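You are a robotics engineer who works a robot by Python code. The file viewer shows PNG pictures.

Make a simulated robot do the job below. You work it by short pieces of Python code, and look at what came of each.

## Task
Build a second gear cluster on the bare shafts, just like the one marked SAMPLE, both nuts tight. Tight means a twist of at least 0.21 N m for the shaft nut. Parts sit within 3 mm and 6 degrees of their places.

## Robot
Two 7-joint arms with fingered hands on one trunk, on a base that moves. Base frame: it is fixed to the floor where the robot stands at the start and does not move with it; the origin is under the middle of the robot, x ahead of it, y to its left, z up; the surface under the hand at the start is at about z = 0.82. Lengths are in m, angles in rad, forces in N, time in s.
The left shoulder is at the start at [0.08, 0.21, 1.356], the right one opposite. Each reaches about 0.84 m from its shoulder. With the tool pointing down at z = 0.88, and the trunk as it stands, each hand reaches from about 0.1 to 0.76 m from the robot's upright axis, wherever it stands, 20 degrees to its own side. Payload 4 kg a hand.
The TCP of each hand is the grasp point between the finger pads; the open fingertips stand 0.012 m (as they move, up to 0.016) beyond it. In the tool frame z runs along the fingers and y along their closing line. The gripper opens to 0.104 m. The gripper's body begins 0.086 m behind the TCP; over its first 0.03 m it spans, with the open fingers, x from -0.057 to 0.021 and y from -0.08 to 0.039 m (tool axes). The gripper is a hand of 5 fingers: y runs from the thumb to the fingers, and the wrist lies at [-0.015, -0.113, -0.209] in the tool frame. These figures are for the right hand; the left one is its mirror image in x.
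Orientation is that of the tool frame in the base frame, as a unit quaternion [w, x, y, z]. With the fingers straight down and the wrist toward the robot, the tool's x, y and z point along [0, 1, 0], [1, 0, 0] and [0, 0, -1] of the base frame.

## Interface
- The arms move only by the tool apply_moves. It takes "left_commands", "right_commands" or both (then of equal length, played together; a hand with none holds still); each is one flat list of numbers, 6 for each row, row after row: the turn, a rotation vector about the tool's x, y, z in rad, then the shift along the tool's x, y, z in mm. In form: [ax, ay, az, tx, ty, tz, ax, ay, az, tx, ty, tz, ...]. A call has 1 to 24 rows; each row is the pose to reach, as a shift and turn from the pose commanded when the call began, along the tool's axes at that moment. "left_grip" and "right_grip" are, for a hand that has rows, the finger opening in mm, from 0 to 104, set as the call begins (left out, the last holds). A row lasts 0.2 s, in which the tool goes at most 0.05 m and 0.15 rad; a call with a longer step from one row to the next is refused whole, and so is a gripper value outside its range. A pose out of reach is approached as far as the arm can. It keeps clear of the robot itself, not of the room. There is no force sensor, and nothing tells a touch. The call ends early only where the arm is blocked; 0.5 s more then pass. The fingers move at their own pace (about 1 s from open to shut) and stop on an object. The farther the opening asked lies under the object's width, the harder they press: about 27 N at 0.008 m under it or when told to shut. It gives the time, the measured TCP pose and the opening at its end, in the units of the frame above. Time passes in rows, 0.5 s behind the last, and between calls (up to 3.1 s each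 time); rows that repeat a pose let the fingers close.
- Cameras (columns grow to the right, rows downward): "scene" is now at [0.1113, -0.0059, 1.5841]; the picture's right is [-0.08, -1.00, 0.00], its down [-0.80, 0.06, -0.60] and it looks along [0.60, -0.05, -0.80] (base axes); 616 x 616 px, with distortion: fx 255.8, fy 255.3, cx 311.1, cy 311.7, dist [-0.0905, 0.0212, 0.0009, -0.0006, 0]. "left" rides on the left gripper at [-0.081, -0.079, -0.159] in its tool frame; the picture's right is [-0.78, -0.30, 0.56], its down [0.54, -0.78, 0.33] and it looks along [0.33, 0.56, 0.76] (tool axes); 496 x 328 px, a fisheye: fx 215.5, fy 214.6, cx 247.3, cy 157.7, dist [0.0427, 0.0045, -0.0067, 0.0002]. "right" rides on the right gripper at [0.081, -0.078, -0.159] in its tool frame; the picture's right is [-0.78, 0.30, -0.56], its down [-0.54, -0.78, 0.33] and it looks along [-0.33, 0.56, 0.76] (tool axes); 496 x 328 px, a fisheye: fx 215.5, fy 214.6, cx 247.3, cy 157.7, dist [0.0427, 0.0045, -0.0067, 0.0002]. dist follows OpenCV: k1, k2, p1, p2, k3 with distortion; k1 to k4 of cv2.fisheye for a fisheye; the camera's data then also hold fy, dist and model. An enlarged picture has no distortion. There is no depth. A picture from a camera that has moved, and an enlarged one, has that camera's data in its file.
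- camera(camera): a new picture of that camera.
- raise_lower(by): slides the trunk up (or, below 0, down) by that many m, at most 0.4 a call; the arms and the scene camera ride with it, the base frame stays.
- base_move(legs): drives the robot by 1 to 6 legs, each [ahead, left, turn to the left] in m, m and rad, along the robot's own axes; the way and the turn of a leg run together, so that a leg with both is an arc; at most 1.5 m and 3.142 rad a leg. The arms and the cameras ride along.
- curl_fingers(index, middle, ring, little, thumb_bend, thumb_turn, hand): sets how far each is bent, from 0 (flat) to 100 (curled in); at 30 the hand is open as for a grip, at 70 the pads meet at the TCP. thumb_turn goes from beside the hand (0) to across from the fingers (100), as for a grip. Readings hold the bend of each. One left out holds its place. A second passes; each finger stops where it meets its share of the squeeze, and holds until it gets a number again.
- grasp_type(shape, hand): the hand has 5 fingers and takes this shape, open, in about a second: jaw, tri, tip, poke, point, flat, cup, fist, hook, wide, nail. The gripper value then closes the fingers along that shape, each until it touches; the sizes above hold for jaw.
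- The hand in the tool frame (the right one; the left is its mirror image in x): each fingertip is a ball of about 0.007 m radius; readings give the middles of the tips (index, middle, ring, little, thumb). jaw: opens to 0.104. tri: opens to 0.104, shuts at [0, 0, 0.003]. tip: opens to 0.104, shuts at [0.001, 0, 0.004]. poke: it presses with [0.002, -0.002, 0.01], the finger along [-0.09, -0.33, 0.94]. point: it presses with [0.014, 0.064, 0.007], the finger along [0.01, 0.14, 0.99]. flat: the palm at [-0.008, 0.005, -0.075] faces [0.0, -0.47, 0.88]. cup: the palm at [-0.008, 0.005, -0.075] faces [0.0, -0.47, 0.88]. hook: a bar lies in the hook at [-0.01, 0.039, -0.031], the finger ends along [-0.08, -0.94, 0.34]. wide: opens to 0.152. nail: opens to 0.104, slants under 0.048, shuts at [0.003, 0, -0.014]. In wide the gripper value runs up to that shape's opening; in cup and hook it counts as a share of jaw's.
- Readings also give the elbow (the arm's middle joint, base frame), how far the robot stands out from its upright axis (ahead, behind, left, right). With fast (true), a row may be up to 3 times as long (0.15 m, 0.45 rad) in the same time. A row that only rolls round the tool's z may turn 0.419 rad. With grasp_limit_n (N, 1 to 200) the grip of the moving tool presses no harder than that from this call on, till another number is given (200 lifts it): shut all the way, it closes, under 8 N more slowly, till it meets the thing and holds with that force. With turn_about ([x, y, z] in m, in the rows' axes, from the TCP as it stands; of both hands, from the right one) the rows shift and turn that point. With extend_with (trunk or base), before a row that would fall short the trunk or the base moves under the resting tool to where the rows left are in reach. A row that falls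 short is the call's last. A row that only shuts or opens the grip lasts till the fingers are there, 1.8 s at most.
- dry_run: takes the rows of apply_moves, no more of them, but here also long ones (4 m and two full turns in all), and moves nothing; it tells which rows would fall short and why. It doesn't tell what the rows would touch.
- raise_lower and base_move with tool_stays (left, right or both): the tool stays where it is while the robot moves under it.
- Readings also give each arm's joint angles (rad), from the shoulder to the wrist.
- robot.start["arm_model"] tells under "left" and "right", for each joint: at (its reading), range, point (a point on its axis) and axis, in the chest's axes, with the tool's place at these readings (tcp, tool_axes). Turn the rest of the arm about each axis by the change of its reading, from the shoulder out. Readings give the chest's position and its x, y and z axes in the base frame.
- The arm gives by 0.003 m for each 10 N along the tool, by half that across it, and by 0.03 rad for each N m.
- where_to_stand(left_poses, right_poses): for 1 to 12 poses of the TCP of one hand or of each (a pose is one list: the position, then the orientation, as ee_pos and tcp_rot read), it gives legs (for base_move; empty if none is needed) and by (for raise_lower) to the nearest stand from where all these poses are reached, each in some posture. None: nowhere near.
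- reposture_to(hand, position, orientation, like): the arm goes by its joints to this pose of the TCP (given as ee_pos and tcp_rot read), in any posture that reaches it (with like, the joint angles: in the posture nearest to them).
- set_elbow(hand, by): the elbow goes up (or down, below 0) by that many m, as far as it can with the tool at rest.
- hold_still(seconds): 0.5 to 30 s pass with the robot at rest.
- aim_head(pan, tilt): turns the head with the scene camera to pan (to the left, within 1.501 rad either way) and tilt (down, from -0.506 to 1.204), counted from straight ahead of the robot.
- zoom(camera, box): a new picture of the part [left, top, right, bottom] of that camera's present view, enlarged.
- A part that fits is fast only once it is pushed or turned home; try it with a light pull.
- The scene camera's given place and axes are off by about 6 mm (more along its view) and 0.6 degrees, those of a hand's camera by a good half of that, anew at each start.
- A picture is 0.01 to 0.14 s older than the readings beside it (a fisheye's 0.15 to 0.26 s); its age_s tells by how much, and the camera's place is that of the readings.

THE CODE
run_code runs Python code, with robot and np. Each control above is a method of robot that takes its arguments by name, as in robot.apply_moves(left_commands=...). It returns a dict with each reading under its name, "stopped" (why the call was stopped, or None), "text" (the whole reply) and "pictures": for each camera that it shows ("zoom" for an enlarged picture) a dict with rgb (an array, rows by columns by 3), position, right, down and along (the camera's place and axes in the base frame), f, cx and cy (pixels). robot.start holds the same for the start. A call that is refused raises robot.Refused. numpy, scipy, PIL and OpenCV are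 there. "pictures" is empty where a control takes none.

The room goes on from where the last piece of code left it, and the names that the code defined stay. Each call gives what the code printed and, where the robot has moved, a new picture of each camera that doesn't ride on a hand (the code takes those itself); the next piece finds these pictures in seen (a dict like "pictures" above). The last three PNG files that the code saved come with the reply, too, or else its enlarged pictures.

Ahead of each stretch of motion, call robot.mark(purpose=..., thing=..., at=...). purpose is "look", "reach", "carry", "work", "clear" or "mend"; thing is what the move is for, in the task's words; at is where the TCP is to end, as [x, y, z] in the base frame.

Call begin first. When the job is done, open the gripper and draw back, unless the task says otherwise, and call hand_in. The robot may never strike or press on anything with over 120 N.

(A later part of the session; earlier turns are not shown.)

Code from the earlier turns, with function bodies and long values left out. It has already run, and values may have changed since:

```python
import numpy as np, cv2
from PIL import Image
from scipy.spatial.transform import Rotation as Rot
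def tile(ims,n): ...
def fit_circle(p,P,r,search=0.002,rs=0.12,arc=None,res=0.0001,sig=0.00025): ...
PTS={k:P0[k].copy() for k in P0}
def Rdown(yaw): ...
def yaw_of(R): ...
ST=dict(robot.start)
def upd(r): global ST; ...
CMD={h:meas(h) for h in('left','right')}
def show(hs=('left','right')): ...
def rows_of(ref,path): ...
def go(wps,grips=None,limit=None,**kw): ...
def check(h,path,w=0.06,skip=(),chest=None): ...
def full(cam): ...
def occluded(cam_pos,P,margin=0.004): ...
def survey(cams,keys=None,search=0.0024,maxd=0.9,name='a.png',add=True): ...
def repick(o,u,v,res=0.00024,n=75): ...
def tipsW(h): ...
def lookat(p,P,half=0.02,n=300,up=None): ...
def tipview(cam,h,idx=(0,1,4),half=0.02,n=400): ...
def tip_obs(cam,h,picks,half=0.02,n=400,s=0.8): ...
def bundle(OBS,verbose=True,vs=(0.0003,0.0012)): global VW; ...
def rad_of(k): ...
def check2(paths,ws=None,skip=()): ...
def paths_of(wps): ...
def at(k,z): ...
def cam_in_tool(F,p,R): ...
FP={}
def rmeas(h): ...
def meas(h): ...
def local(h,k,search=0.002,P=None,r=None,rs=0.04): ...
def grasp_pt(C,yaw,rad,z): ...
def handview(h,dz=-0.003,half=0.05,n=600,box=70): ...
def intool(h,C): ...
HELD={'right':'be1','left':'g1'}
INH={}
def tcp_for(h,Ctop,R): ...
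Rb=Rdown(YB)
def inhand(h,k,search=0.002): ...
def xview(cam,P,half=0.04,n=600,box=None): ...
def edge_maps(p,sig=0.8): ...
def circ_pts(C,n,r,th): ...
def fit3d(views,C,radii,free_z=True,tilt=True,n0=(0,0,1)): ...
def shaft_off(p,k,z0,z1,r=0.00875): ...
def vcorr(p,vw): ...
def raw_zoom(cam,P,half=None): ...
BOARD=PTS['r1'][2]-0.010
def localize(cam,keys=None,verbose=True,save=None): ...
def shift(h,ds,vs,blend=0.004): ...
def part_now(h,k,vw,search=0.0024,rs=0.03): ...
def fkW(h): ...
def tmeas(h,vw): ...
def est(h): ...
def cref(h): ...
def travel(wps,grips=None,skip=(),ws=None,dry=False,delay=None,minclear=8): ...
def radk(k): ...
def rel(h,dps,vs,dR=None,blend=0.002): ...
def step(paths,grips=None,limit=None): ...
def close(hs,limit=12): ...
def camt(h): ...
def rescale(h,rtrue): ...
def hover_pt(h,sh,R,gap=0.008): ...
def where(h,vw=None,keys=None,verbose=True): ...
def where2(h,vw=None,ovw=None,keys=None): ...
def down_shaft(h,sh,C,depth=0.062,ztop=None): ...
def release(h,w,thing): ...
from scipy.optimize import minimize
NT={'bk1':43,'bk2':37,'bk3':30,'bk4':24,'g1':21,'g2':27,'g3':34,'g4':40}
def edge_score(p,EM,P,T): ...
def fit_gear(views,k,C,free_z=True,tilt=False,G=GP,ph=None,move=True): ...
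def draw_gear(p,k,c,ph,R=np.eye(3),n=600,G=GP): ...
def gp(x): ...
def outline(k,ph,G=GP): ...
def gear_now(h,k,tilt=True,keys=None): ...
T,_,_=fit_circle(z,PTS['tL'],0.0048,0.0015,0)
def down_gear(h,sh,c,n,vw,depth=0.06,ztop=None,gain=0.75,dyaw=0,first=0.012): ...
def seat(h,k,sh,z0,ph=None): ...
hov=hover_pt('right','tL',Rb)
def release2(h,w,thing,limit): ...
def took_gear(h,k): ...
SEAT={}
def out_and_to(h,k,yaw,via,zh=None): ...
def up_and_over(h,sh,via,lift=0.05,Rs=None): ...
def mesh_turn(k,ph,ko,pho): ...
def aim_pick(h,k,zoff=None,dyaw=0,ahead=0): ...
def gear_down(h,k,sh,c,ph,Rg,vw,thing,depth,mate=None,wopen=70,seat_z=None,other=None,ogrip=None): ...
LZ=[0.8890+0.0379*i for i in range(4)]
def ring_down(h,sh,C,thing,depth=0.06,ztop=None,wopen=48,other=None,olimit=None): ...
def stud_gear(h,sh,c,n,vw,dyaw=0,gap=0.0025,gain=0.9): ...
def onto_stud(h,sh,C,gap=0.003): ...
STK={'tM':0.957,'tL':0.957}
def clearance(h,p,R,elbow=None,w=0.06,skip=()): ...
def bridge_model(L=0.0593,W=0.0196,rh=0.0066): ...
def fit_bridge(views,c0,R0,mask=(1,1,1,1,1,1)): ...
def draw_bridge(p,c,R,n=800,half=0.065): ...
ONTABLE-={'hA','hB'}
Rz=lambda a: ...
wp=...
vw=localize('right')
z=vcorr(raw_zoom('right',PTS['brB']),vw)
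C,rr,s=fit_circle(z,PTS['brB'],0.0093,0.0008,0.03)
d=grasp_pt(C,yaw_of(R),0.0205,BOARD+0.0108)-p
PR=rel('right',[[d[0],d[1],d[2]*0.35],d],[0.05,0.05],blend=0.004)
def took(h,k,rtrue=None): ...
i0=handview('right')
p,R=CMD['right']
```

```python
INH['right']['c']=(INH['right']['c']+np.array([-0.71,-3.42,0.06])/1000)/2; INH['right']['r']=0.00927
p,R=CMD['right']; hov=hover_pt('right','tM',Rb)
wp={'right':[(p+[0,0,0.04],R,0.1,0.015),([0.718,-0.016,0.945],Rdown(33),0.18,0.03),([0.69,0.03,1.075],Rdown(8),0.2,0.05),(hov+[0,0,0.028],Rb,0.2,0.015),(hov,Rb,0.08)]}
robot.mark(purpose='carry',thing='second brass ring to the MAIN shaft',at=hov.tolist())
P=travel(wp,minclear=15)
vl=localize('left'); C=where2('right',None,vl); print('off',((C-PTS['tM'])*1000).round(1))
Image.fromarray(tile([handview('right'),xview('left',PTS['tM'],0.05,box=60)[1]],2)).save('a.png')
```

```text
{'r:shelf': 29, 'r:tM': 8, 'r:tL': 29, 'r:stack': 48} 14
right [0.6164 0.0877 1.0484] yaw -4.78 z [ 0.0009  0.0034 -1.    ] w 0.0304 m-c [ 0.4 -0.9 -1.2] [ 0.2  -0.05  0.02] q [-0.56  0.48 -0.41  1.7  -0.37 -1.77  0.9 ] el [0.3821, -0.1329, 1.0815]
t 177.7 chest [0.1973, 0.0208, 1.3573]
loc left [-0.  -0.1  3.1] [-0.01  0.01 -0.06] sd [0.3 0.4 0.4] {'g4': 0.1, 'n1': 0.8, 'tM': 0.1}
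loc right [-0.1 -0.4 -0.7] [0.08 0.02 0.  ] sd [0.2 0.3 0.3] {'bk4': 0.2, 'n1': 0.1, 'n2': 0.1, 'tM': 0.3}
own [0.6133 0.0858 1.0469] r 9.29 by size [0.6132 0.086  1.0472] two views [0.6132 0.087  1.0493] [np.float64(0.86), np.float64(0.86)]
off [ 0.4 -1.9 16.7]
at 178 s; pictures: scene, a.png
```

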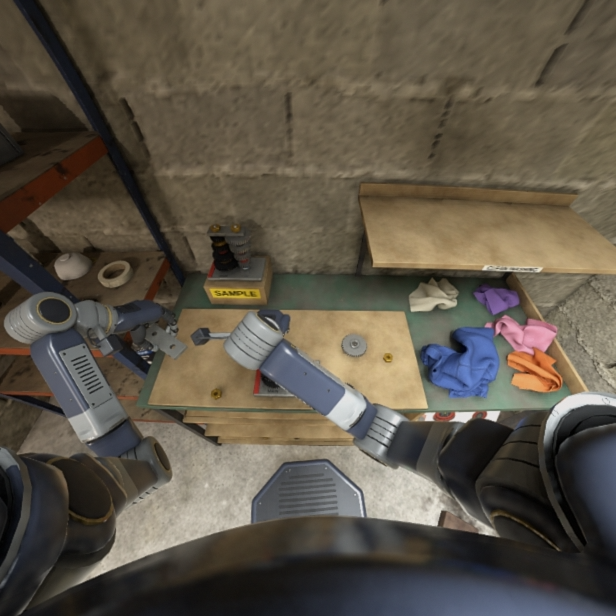

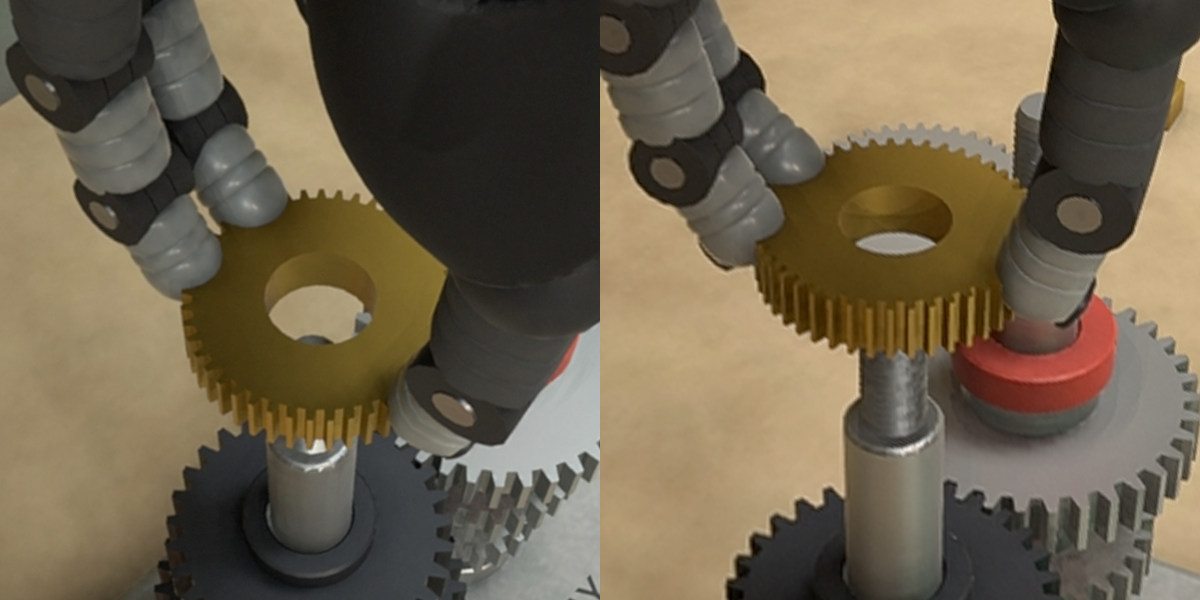

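```python
ok,ims=ring_down('right','tM',C,'second brass ring down the MAIN shaft',depth=0.051,wopen=58)
ims.append(xview('left',PTS['tM']-[0,0,0.055],0.05,box=60)[1]); Image.fromarray(tile(ims,3)).save('a.png')
if ok:
    STK.update(tM=0.975,tL=0.975)
    wp={'right':out_and_to('right','bk4',8,[([0.585,-0.075,1.06],Rdown(0),0.22,0.04)])}
    robot.mark(purpose='reach',thing='smallest black gear',at=wp['right'][-1][0].tolist())
    P=travel(wp,{'right':66})
    PR=aim_pick('right','bk4'); print(check2({'right':PR}))
    Image.fromarray(handview('right')).save('b.png')
```

```text
shift [ -0.3   1.4 -31.5]
loc right [-1.6 -1.2  0.6] [ 0.04 -0.   -0.02] sd [0.2 0.2 0.2] {'bk4': 0.2, 'n1': 0.1, 'n2': 0.8, 'tM': 0.1}
own [0.6123 0.0862 1.0176] r 9.30 by size [0.6121 0.0865 1.0181]
off [ -0.6  -1.4 -12.5]
shift [0.6 1.4] -39.3
slip [-0.  -0.2  0. ] 0.0307
opened 0.0598
{'r:tM': 7, 'r:tL': 9} 14
right [ 0.5495 -0.1141  0.8792] yaw 7.75 z [-0.0037 -0.002  -1.    ] w 0.0686 m-c [-0.9  1.4  1.2] [-0.11  0.21 -0.25] q [-0.14 -0.38 -0.09  1.89 -0.1  -0.87  0.11] el [0.1459, -0.2117, 1.0817]
t 186.1 chest [0.196, 0.0199, 1.3555]
loc right [-0.4 -1.3  0.3] [-0.01  0.01 -0.  ] sd [0.3 0.3 1.2] {'bk4': 0.0}
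right bk4 seen [ 0.5504 -0.1155  0.8611] 9.39 shift [  0.7  -0.  -29.5]
({}, 4)
at 186 s; pictures: scene, a.png, b.png
```

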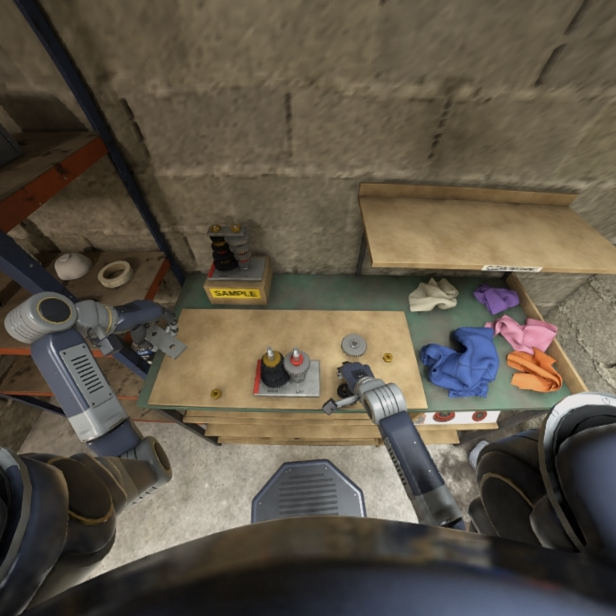

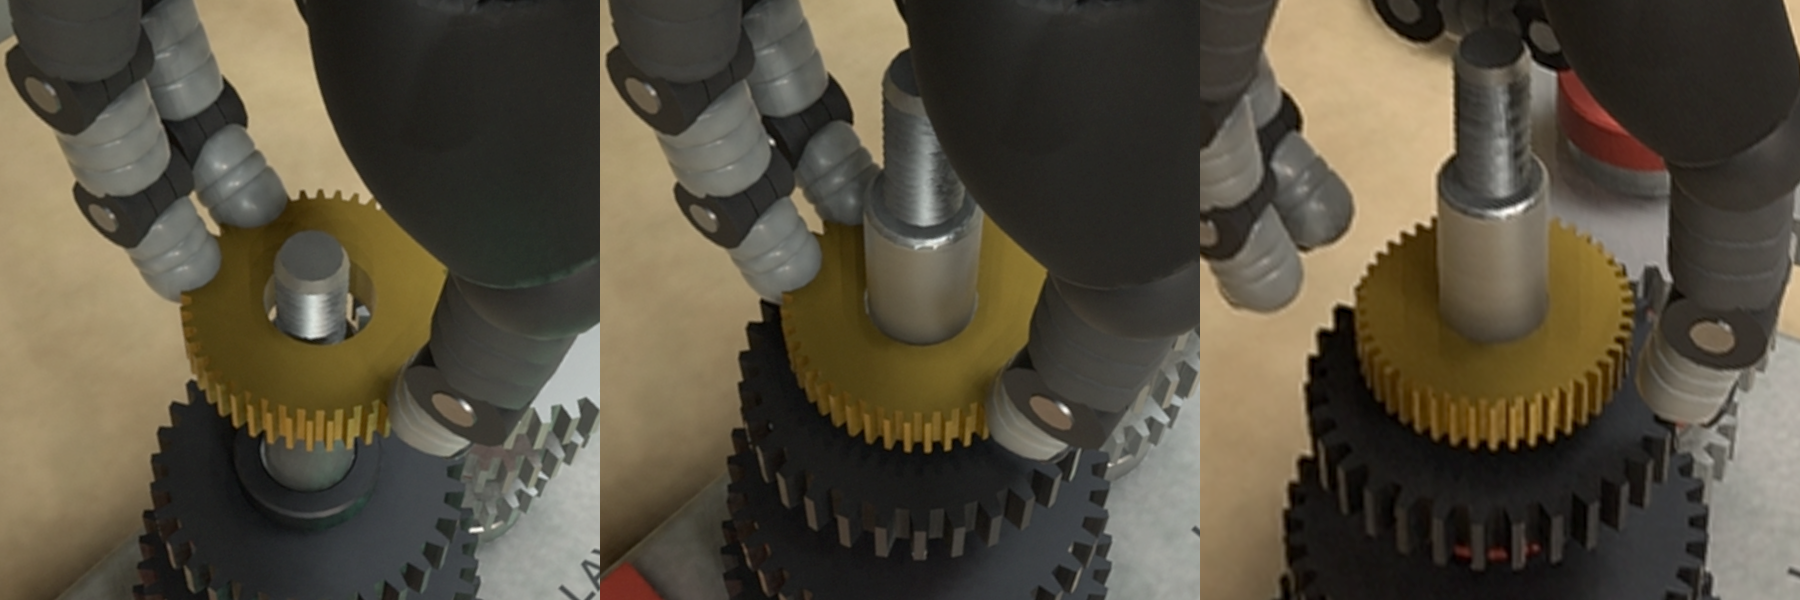

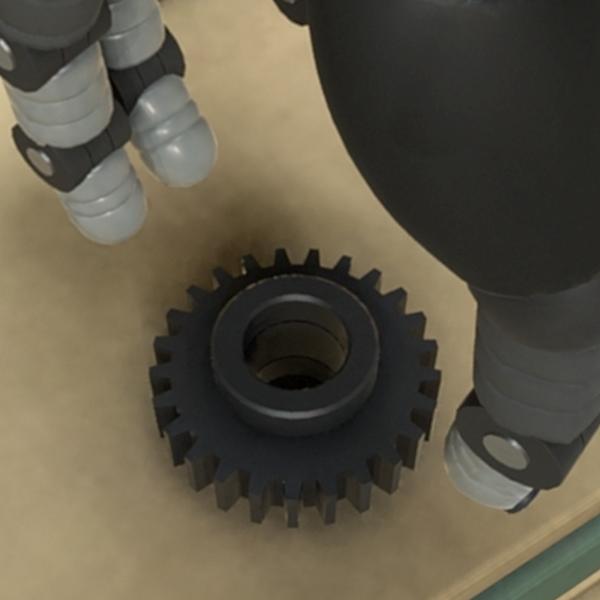

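```python
robot.mark(purpose='reach',thing='smallest black gear',at=PR[-1][0].tolist())
step({'right':PR}); close(['right'],15); i0=took_gear('right','bk4')
T=np.array(ST['right_fingertips']); assert 0.048<T[:2,1].mean()-T[4,1]<0.06
wp={'right':up_and_over('right','tM',[([0.56,-0.085,1.09],Rdown(2),0.2,0.05)])}
robot.mark(purpose='carry',thing='smallest black gear to the MAIN shaft',at=wp['right'][-1][0].tolist())
P=travel(wp); c,ph,Rg,z,vw=gear_now('right','bk4'); print('off',((c-PTS['tM'])*1000).round(1))
vl=localize('left'); zl=vcorr(raw_zoom('left',c-[0,0,0.015],45),vl); c_l,ph_l,Rg_l,s=fit_gear([zl],'bk4',c,False,False); print('left sees',c_l,s,shaft_off(zl,'tM',0.985,0.998))
Image.fromarray(tile([i0,draw_gear(z,'bk4',c,ph,Rg),draw_gear(zl,'bk4',c_l,ph_l)],3)).save('a.png')
```

```text
no landmarks
no landmarks
bk4 bore [ 0.5512 -0.1142  0.8611] teeth [ 0.5509 -0.1138  0.8601] axis [-0.0026 -0.0009  1.    ] score 0.299 in hand [  0.4  -2.1 -11.4]
tcp over board 15.4 w 0.0401 [[0.0084, 0.0259, 0.0045], [-0.0091, 0.0253, 0.004], [-0.0252, -0.0072, -0.0618], [-0.0353, -0.0074, -0.0675], [-0.0001, -0.0311, 0.0031]]
{'r:tM': 15, 'r:tL': 41} 15
right [0.6142 0.0899 1.0546] yaw -4.65 z [ 0.0021 -0.0014 -1.    ] w 0.0385 m-c [-0.7  2.7 -0.2] [-0.08 -0.12  0.15] q [-0.57  0.49 -0.42  1.71 -0.37 -1.8   0.9 ] el [0.383, -0.1248, 1.0835]
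t 193.1 chest [0.1963, 0.0225, 1.3555]
loc right [-2.  -0.5 -0.5] [0.01 0.09 0.  ] sd [0.2 0.3 0.3] {'n1': 0.2, 'n2': 0.4, 'tM': 0.3}
bk4 bore [0.6102 0.091  1.0656] teeth [0.6109 0.0902 1.0645] axis [0.0002 0.0249 0.9997] score 0.340 in hand [  0.9  -1.5 -10.3]
off [-2.   2.4 34.1]
loc left [-0.5 -0.8 -0.1] [0.02 0.01 0.03] sd [0.3 0.3 0.3] {'g4': 0.1, 'n1': 0.1, 'tM': 0.0}
left sees [0.6114 0.0902 1.0645] 0.20210903983083864 (np.float64(-0.2), np.float64(9.0), array([-0.9333, -0.359 ,  0.    ]))
at 193 s; pictures: scene, a.png
```

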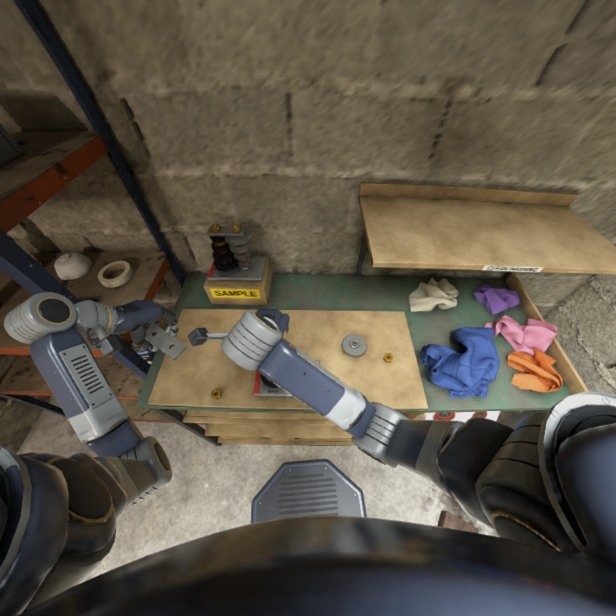

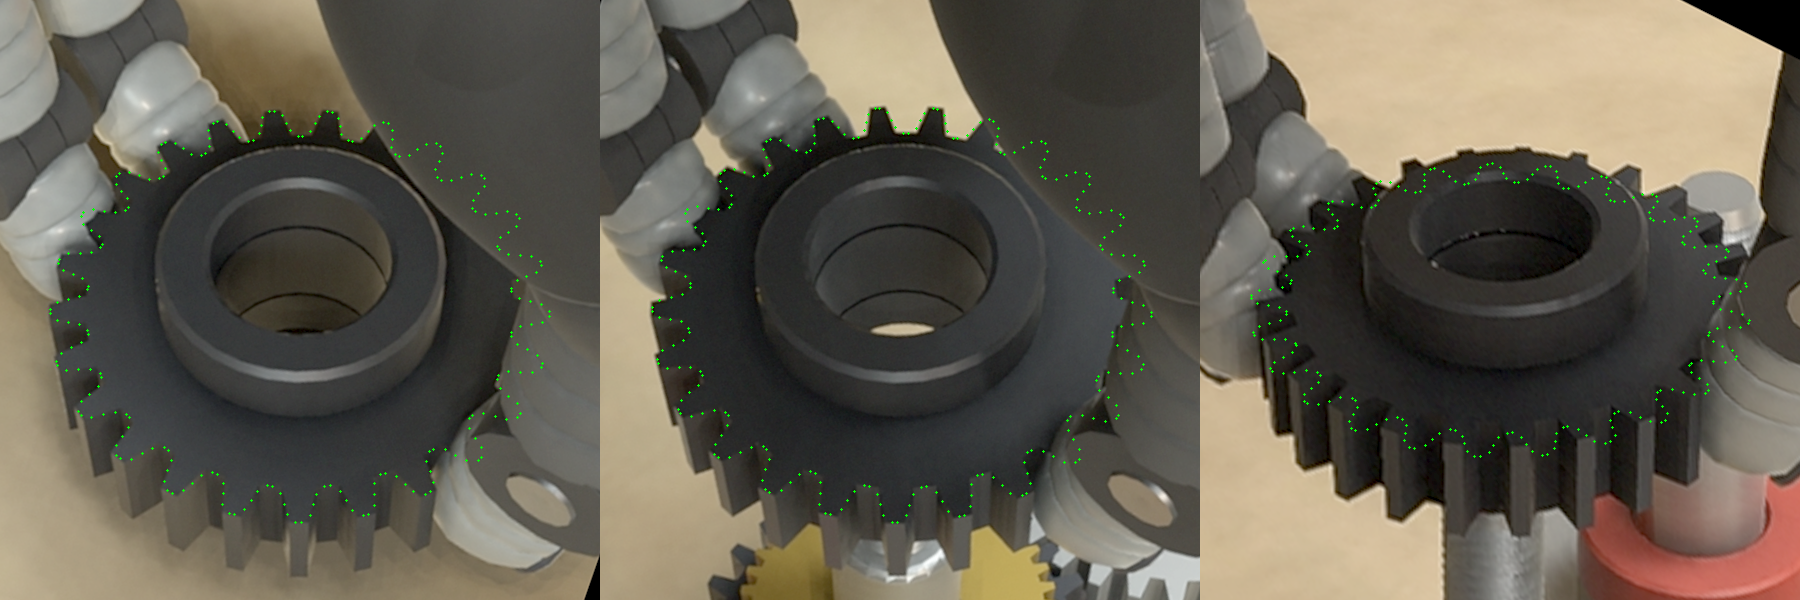

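```python
ok,ims=gear_down('right','bk4','tM',c+np.array([-0.0003,0.0003,0.0006]),ph,Rg,vw,'smallest black gear down the MAIN shaft',0.06,wopen=64,seat_z=LZ[3])
ims.append(xview('left',PTS['tM']-[0,0,0.04],0.05,box=60)[1])
print(ok); Image.fromarray(tile(ims,2)).save('a.png')
```

```text
shift [  1.7  -1.8 -31.7] gap 7.0 turn [ 1.28 -0.01  0.  ]
loc right [ 0.4 -0.5  0.3] [0.07 0.   0.05] sd [0.2 0.2 0.3] {'n1': 0.2, 'n2': 0.2, 'tM': 0.2}
bk4 bore [0.6136 0.0861 1.0341] teeth [0.6142 0.0856 1.0332] axis [ 0.0014 -0.0079  1.    ] score 0.334 in hand [  0.7  -1.5 -10. ]
off [ 1.3 -2.2  2.9] mesh 0
shift [-1.3  2.1] -29.3 turn [-0.34 -0.06  0.  ]
loc right [-1.  -1.2  2.3] [0.01 0.01 0.1 ] sd [0.2 0.2 0.3] {'n1': 0.2, 'tM': 0.2}
bk4 bore [0.6128 0.088  1.0073] teeth [0.613  0.0873 1.0073] axis [ 0.0079 -0.0074  0.9999] score 0.268 in hand [  1.   -1.3 -10.9]
off [  0.1  -0.5 -23.1] aimed 1.0039 mesh 0
opened 0.0651
bk4 seat [0.6129 0.088  1.0024] expected [0.6129 0.0878 1.0027] score 0.39
mesh 0
True
at 198 s; pictures: scene, a.png
```

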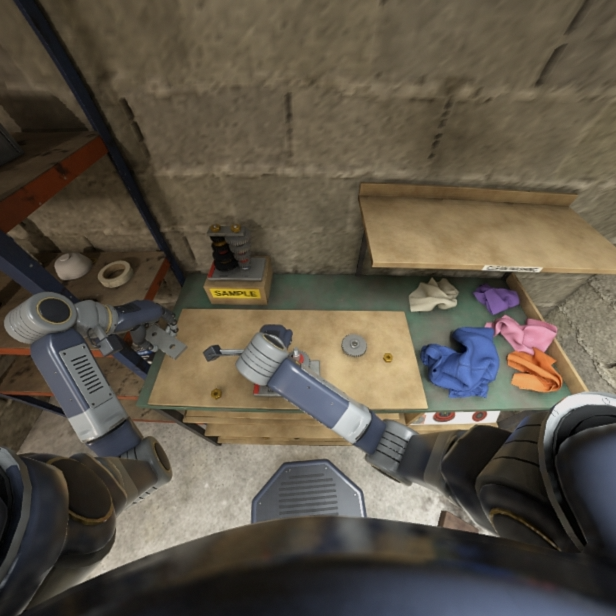

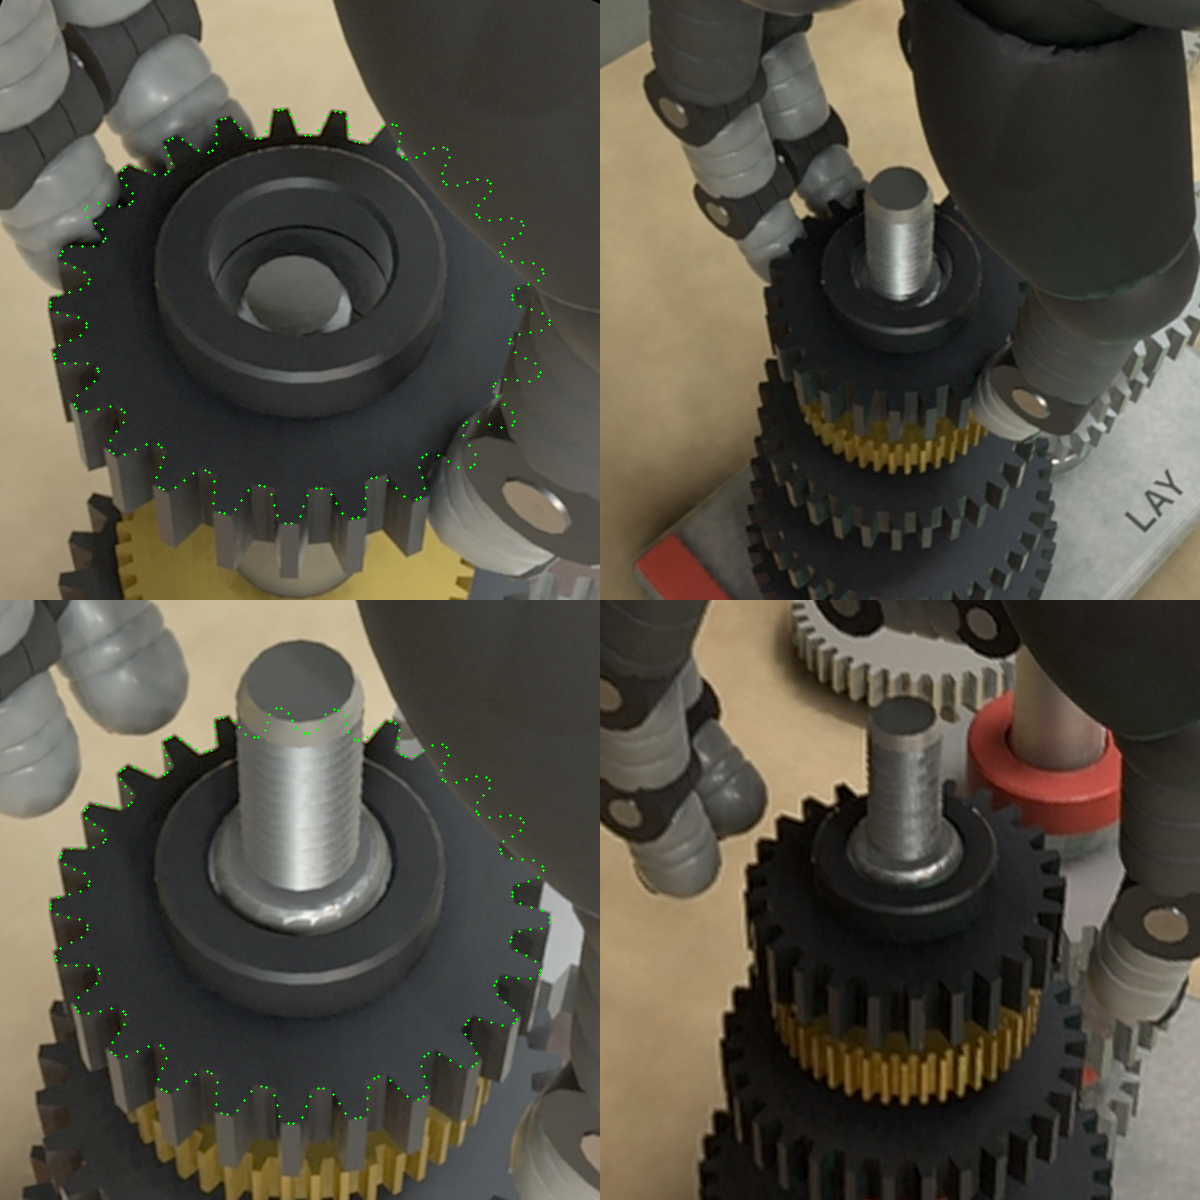

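```python
STK.update(tM=0.996)
wp={'right':out_and_to('right','g4',5,[([0.62,-0.075,1.06],Rdown(-2),0.22,0.04),([0.665,-0.15,0.93],Rdown(3),0.22,0.04)])}
robot.mark(purpose='reach',thing='largest grey gear',at=wp['right'][-1][0].tolist())
P=travel(wp,{'right':98},minclear=15)
PR=aim_pick('right','g4'); print(check2({'right':PR}))
Image.fromarray(handview('right',half=0.07,box=90)).save('b.png')
```

```text
{'r:shelf': 50, 'r:tM': 12, 'r:tL': 5, 'r:stack': 76} 14
right [ 0.7029 -0.1659  0.8792] yaw 4.95 z [-0.0002  0.0015 -1.    ] w 0.0971 m-c [-0.7  0.9  1.2] [ 0.08  0.01 -0.05] q [ 0.05  0.12 -0.05  1.49  0.07 -0.97 -0.11] el [0.2899, -0.1947, 1.0557]
t 201.4 chest [0.1963, 0.0198, 1.3549]
loc right [-0.6 -0.9 -0. ] [-0.01  0.   -0.  ] sd [0.2 0.2 0.4] {'g4': 0.0, 'n2': 0.0}
right g4 seen [ 0.7037 -0.1667  0.8611] 9.28 shift [  1.    0.  -29.1]
({'r:shelf': 74, 'r:stack': 58}, 4)
at 201 s; pictures: scene, b.png
```

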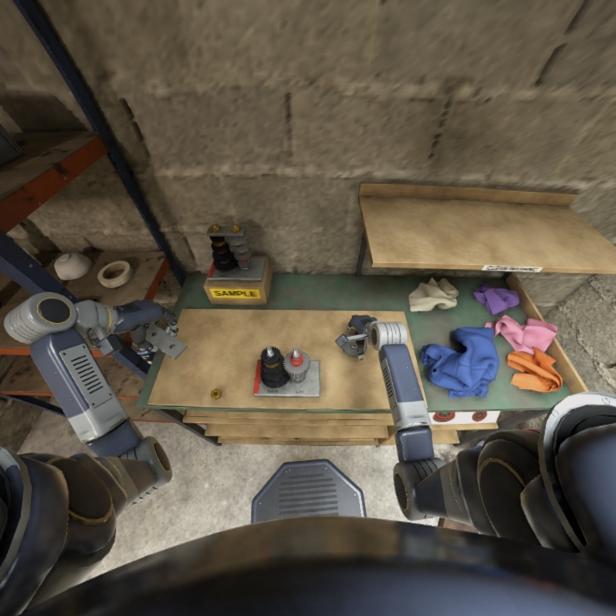

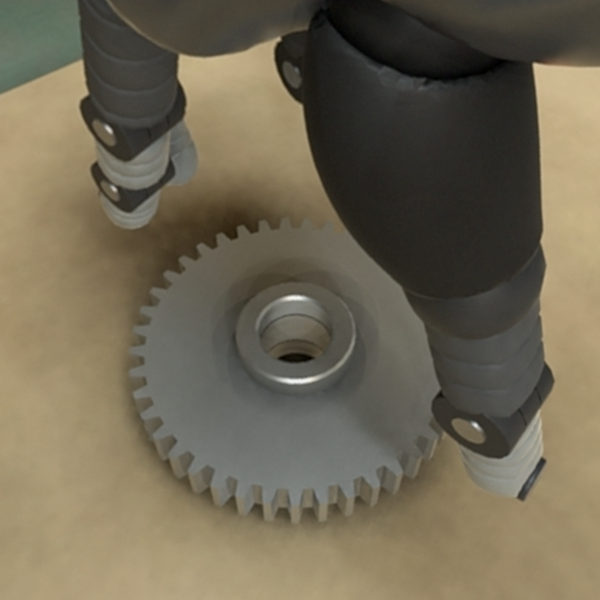

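```python
robot.mark(purpose='reach',thing='largest grey gear',at=PR[-1][0].tolist())
step({'right':PR}); close(['right'],19); i0=took_gear('right','g4')
T=np.array(ST['right_fingertips']); assert 0.08<T[:2,1].mean()-T[4,1]<0.094
wp={'right':up_and_over('right','tL',[([0.635,-0.115,1.0],Rdown(0),0.2,0.04),([0.615,-0.09,1.09],Rdown(-2),0.2,0.04)],lift=0.04)}
robot.mark(purpose='carry',thing='largest grey gear to the LAY shaft',at=wp['right'][-1][0].tolist())
P=travel(wp,minclear=15); c,ph,Rg,z,vw=gear_now('right','g4',keys=['tM','n1','n2']); print('off',((c-PTS['tL'])*1000).round(1))
cb,phb,_,s=fit_gear([vcorr(raw_zoom('right',SEAT['bk4'][0],45),vw)],'bk4',SEAT['bk4'][0]); print('bk4 seen',cb,SEAT['bk4'][0],phb,SEAT['bk4'][1])
Image.fromarray(tile([i0,draw_gear(z,'g4',c,ph,Rg),xview('left',PTS['tL'],0.06,box=60)[1]],3)).save('a.png')
```

```text
loc right [-1.4 -0.8  0.5] [-0.02  0.    0.  ] sd [0.4 0.7 1. ] {'n2': 0.0}
loc right [-1.4 -0.8  0.5] [-0.02  0.    0.  ] sd [0.4 0.7 1. ] {'n2': 0.0}
g4 bore [ 0.7058 -0.1662  0.8611] teeth [ 0.7066 -0.1668  0.8601] axis [ 0.0036 -0.0017  1.    ] score 0.239 in hand [  1.1   3.1 -10.4]
tcp over board 16.5 w 0.0763 [[0.0082, 0.0477, 0.0068], [-0.0092, 0.0448, 0.0042], [-0.0235, -0.0082, -0.0606], [-0.0356, -0.0075, -0.0666], [0.0012, -0.0415, 0.0026]]
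{'r:shelf': 37, 'r:tM': 60, 'r:tL': 30, 'r:stack': 65} 14
right [0.602  0.022  1.0562] yaw -4.92 z [-0.0008  0.0011 -1.    ] w 0.0721 m-c [-1.9  0.5  0.5] [ 0.06  0.05 -0.12] q [-0.46  0.33 -0.37  1.93 -0.39 -1.8   0.74] el [0.348, -0.1648, 1.0656]
t 207.6 chest [0.1966, 0.0202, 1.3549]
loc right [-1.1 -0.5  1. ] [-0.01 -0.02 -0.03] sd [0.3 0.2 0.8] {'tM': 0.0, 'n1': 1.5}
g4 bore [0.6035 0.0233 1.0676] teeth [0.6043 0.0225 1.0666] axis [ 0.0051 -0.0011  1.    ] score 0.245 in hand [ 1.3  3.3 -9.3]
off [-2.8  0.2 36.2]
bk4 seen [0.6127 0.088  1.0024] [0.6129 0.088  1.0024] 0.24108532246063571 -0.0009338052267208598
at 208 s; pictures: scene, a.png
```

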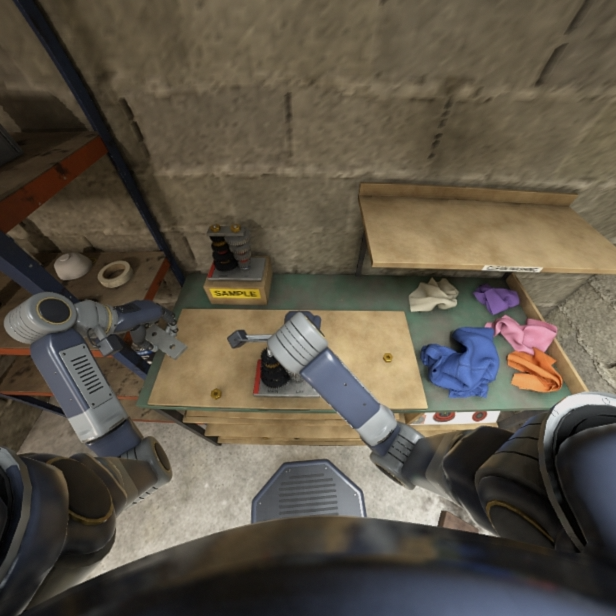

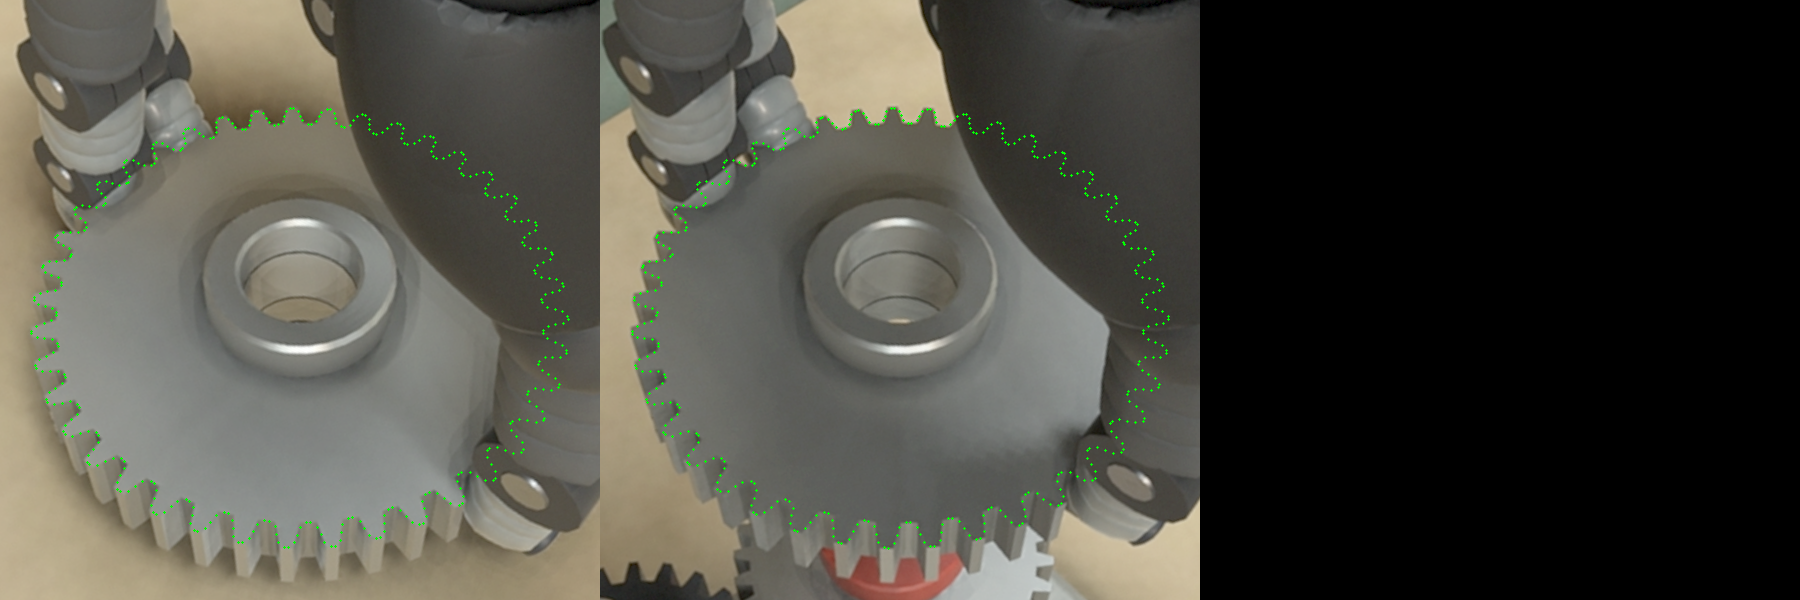

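```python
ok,ims=gear_down('right','g4','tL',c,ph,Rg,vw,'largest grey gear down the LAY shaft',0.06,mate='bk4',wopen=94,seat_z=LZ[3])
print(ok); Image.fromarray(tile(ims,3)).save('a.png')
```

```text
shift [  2.1  -0.2 -33.1] gap 8.4 turn [-0.06 -0.26 -0.63]
loc right [-0.  -1.5  0.5] [ 0.    0.01 -0.02] sd [0.2 0.2 0.5] {'tL': 0.1, 'tM': 0.1}
g4 bore [0.6084 0.0204 1.0322] teeth [0.6096 0.0202 1.0297] axis [-0.0173  0.0093  0.9998] score 0.177 in hand [ 0.9  6.  -6.8]
off [ 2.5 -2.1 -0.7] mesh -1.22907296435679
shift [-2.7  2.3] -25.7 turn [ 0.41  0.74 -1.23]
loc right [-1.1 -1.4  0.3] [-0.    0.01 -0.02] sd [0.2 0.2 0.4] {'tL': 0.1, 'tM': 0.1}
g4 bore [0.6045 0.0208 1.0099] teeth [0.6026 0.0223 1.0148] axis [-0.0671 -0.0533  0.9963] score 0.120 in hand [  0.3  -0.5 -14.2]
off [ -4.4  -0.  -15.5] aimed 1.0039 mesh -3.0344151331957705
CHECK
False
at 211 s; pictures: scene, a.png
```

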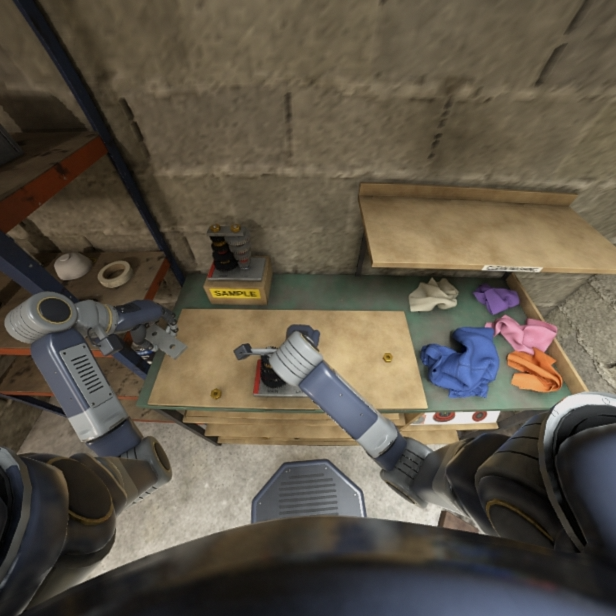

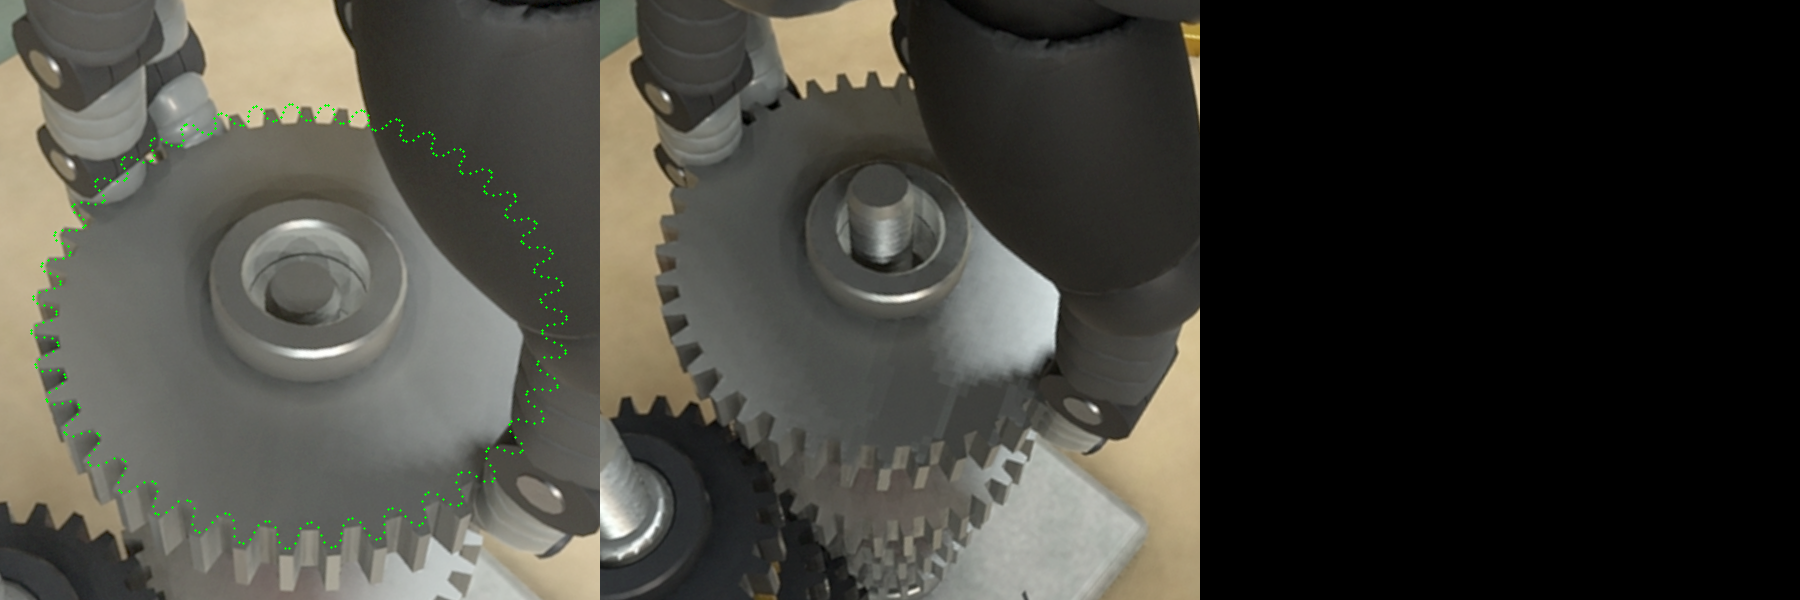

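```python
def fit_gear_ms(z,k,C0,tilts=((0,0),),dzs=(0,)):
    out=[]; E=edge_maps(z,1.3); N=NT[k]; ray_=C0-z['position']; ray_/=-ray_[2]; th=np.linspace(0,2*np.pi,60,endpoint=False)
    hubP=np.vstack([np.c_[r*np.cos(th),r*np.sin(th),np.full(60,dz)] for r,dz in((0.0099,0),(0.0141,0))]); hubT=np.tile(np.c_[-np.sin(th),np.cos(th),0*th],(2,1))
    for tx,ty in tilts:
        for dz in dzs:
            def pose(x): return C0+(np.array([x[0],x[1],0])-ray_*x[2]*2)/1000,Rot.from_rotvec(np.array([x[4],x[5],0])*0.02).as_matrix()
            def sc(x):
                c,R=pose(x); P,T=outline(k,x[3]/(N*1.02)); return -edge_score(z,E,c+P@R.T,T@R.T)-0.25*edge_score(z,E,c+hubP@R.T,hubT@R.T)
            x=np.array(min(([0,0,dz/2,q,tx/0.02,ty/0.02] for q in np.arange(0,6.4,0.5)),key=sc),float)
            for s in(0.5,0.2): x=minimize(sc,x,method='Nelder-Mead',options=dict(initial_simplex=np.vstack([x,x+s*np.eye(6)]),xatol=0.02,fatol=1e-5,maxfev=350)).x
            c,R=pose(x); out.append((-sc(x),c,x[3]/(N*1.02),R))
    out.sort(key=lambda o:-o[0]); print([round(o[0],3) for o in out[:6]]); return out[0]
vw=localize('right'); p,R=tmeas('right',vw); z=vcorr(raw_zoom('right',p+[0,0,0.008],72),vw)
C,rr,s=fit_circle(z,np.array([0.6045,0.022,1.017]),0.0099,0.004,0.05); print(C,rr)
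s,c,ph,Rg=fit_gear_ms(z,'g4',C,[(0,0),(0.06,0),(-0.06,0),(0,-0.06),(0,-0.12),(0.06,-0.08),(-0.06,-0.08)],(-3,0,3,6)); print(c,Rg[:,2],s,p,ST['right_fingertips'],ST['right_grip_width']); show(['right'])
Image.fromarray(tile([draw_gear(z,'g4',c,ph,Rg,800),xview('left',PTS['tL']-[0,0,0.015],0.06,800,box=60)[1]],2)).save('a.png')
```

```text
loc right [-1.1 -1.4  0.3] [-0.    0.01 -0.02] sd [0.2 0.2 0.4] {'tL': 0.1, 'tM': 0.1}
[0.6063 0.0202 1.017 ] 0.010222837143712646
[np.float64(0.365), np.float64(0.365), np.float64(0.364), np.float64(0.364), np.float64(0.364), np.float64(0.364)]
[0.6043 0.0232 1.0214] [-0.111   0.0413  0.993 ] 0.3646987123704784 [0.603  0.022  1.0006] [[0.0084, 0.0509, 0.0051], [-0.008, 0.0388, 0.004], [-0.0249, -0.0049, -0.0659], [-0.0361, -0.0064, -0.0715], [-0.0042, -0.0396, 0.0031]] 0.0685
right [0.6041 0.0234 1.0002] yaw -6.67 z [-0.0104  0.0052 -0.9999] w 0.0685 m-c [ 0.7 -0.2  3.3] [-0.05  0.12 -0.02] q [-0.45  0.22 -0.38  1.83 -0.42 -1.62  0.83] el [0.3218, -0.1786, 1.0607]
t 211.0 chest [0.1967, 0.0203, 1.3558]
at 211 s; pictures: a.png
```

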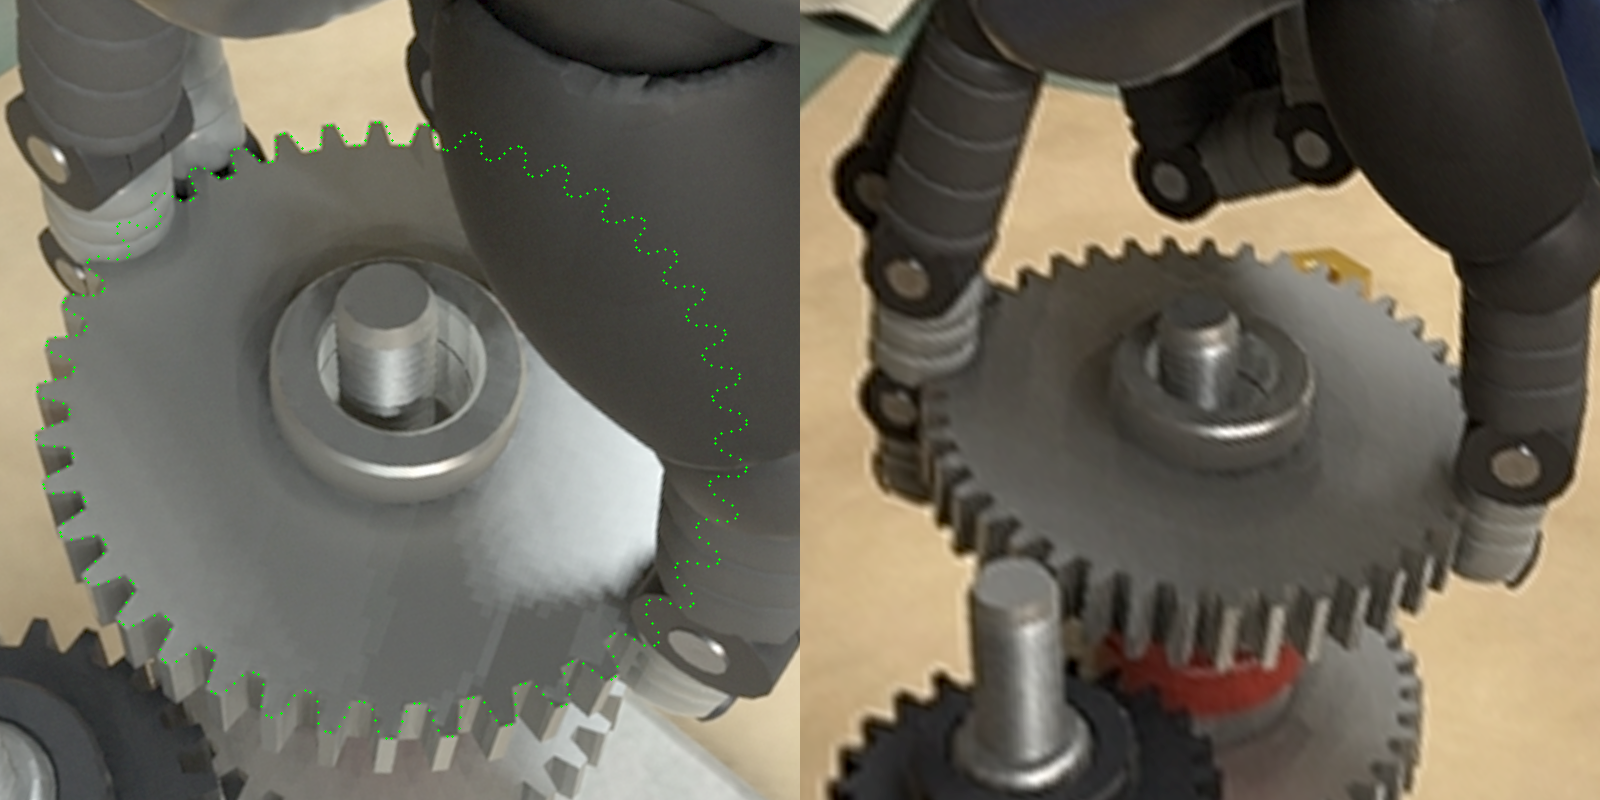

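```python
n=Rg[:,2]; Q=np.array([PTS['tL'][0],PTS['tL'][1],0.999]); dR=Rot.from_rotvec(np.cross(n,[0,0,1])*1.0).as_matrix()
d=Q+dR@(p-Q)-p+[0,0,0.004]; print(d*1000,Q+dR@(c-Q))
P={'right':rel('right',[d],[0.04],dR)}; print(check2(P))
robot.mark(purpose='mend',thing='largest grey gear',at=P['right'][-1][0].tolist())
step(P)
def gear_ms(h,k,C0,dzs=(-3,0,3),tilts=((0,0),(0,-0.06),(0.04,0),(-0.04,0))):
    vw=localize(h); p,R=tmeas(h,vw); z=vcorr(raw_zoom(h,C0-[0,0,0.008],72),vw)
    C,rr,s=fit_circle(z,C0,0.0099,0.003,0.04); s,c,ph,Rg=fit_gear_ms(z,k,C,tilts,dzs); print(k,c,'axis',Rg[:,2],'tcp',p,ST[h+'_grip_width']); return c,ph,Rg,z,vw
c,ph,Rg,z,vw=gear_ms('right','g4',np.array([PTS['tL'][0],PTS['tL'][1],1.021]))
Image.fromarray(tile([draw_gear(z,'g4',c,ph,Rg,800),xview('left',PTS['tL']-[0,0,0.015],0.06,800,box=60)[1]],2)).save('a.png')
```

```text
[ 0.1998 -0.0743  4.4289] [0.6068 0.0223 1.0216]
({'r:tM': 53, 'r:tL': 11}, 5)
loc right [-0.7 -0.7 -0.3] [0.01 0.01 0.03] sd [0.2 0.2 0.3] {'n1': 0.1, 'tL': 0.1, 'tM': 0.3}
[np.float64(0.358), np.float64(0.358), np.float64(0.357), np.float64(0.357), np.float64(0.355), np.float64(0.262)]
g4 [0.6068 0.0246 1.0213] axis [0.0026 0.0917 0.9958] tcp [0.6028 0.0209 1.0012] 0.0684
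at 212 s; pictures: scene, a.png
```

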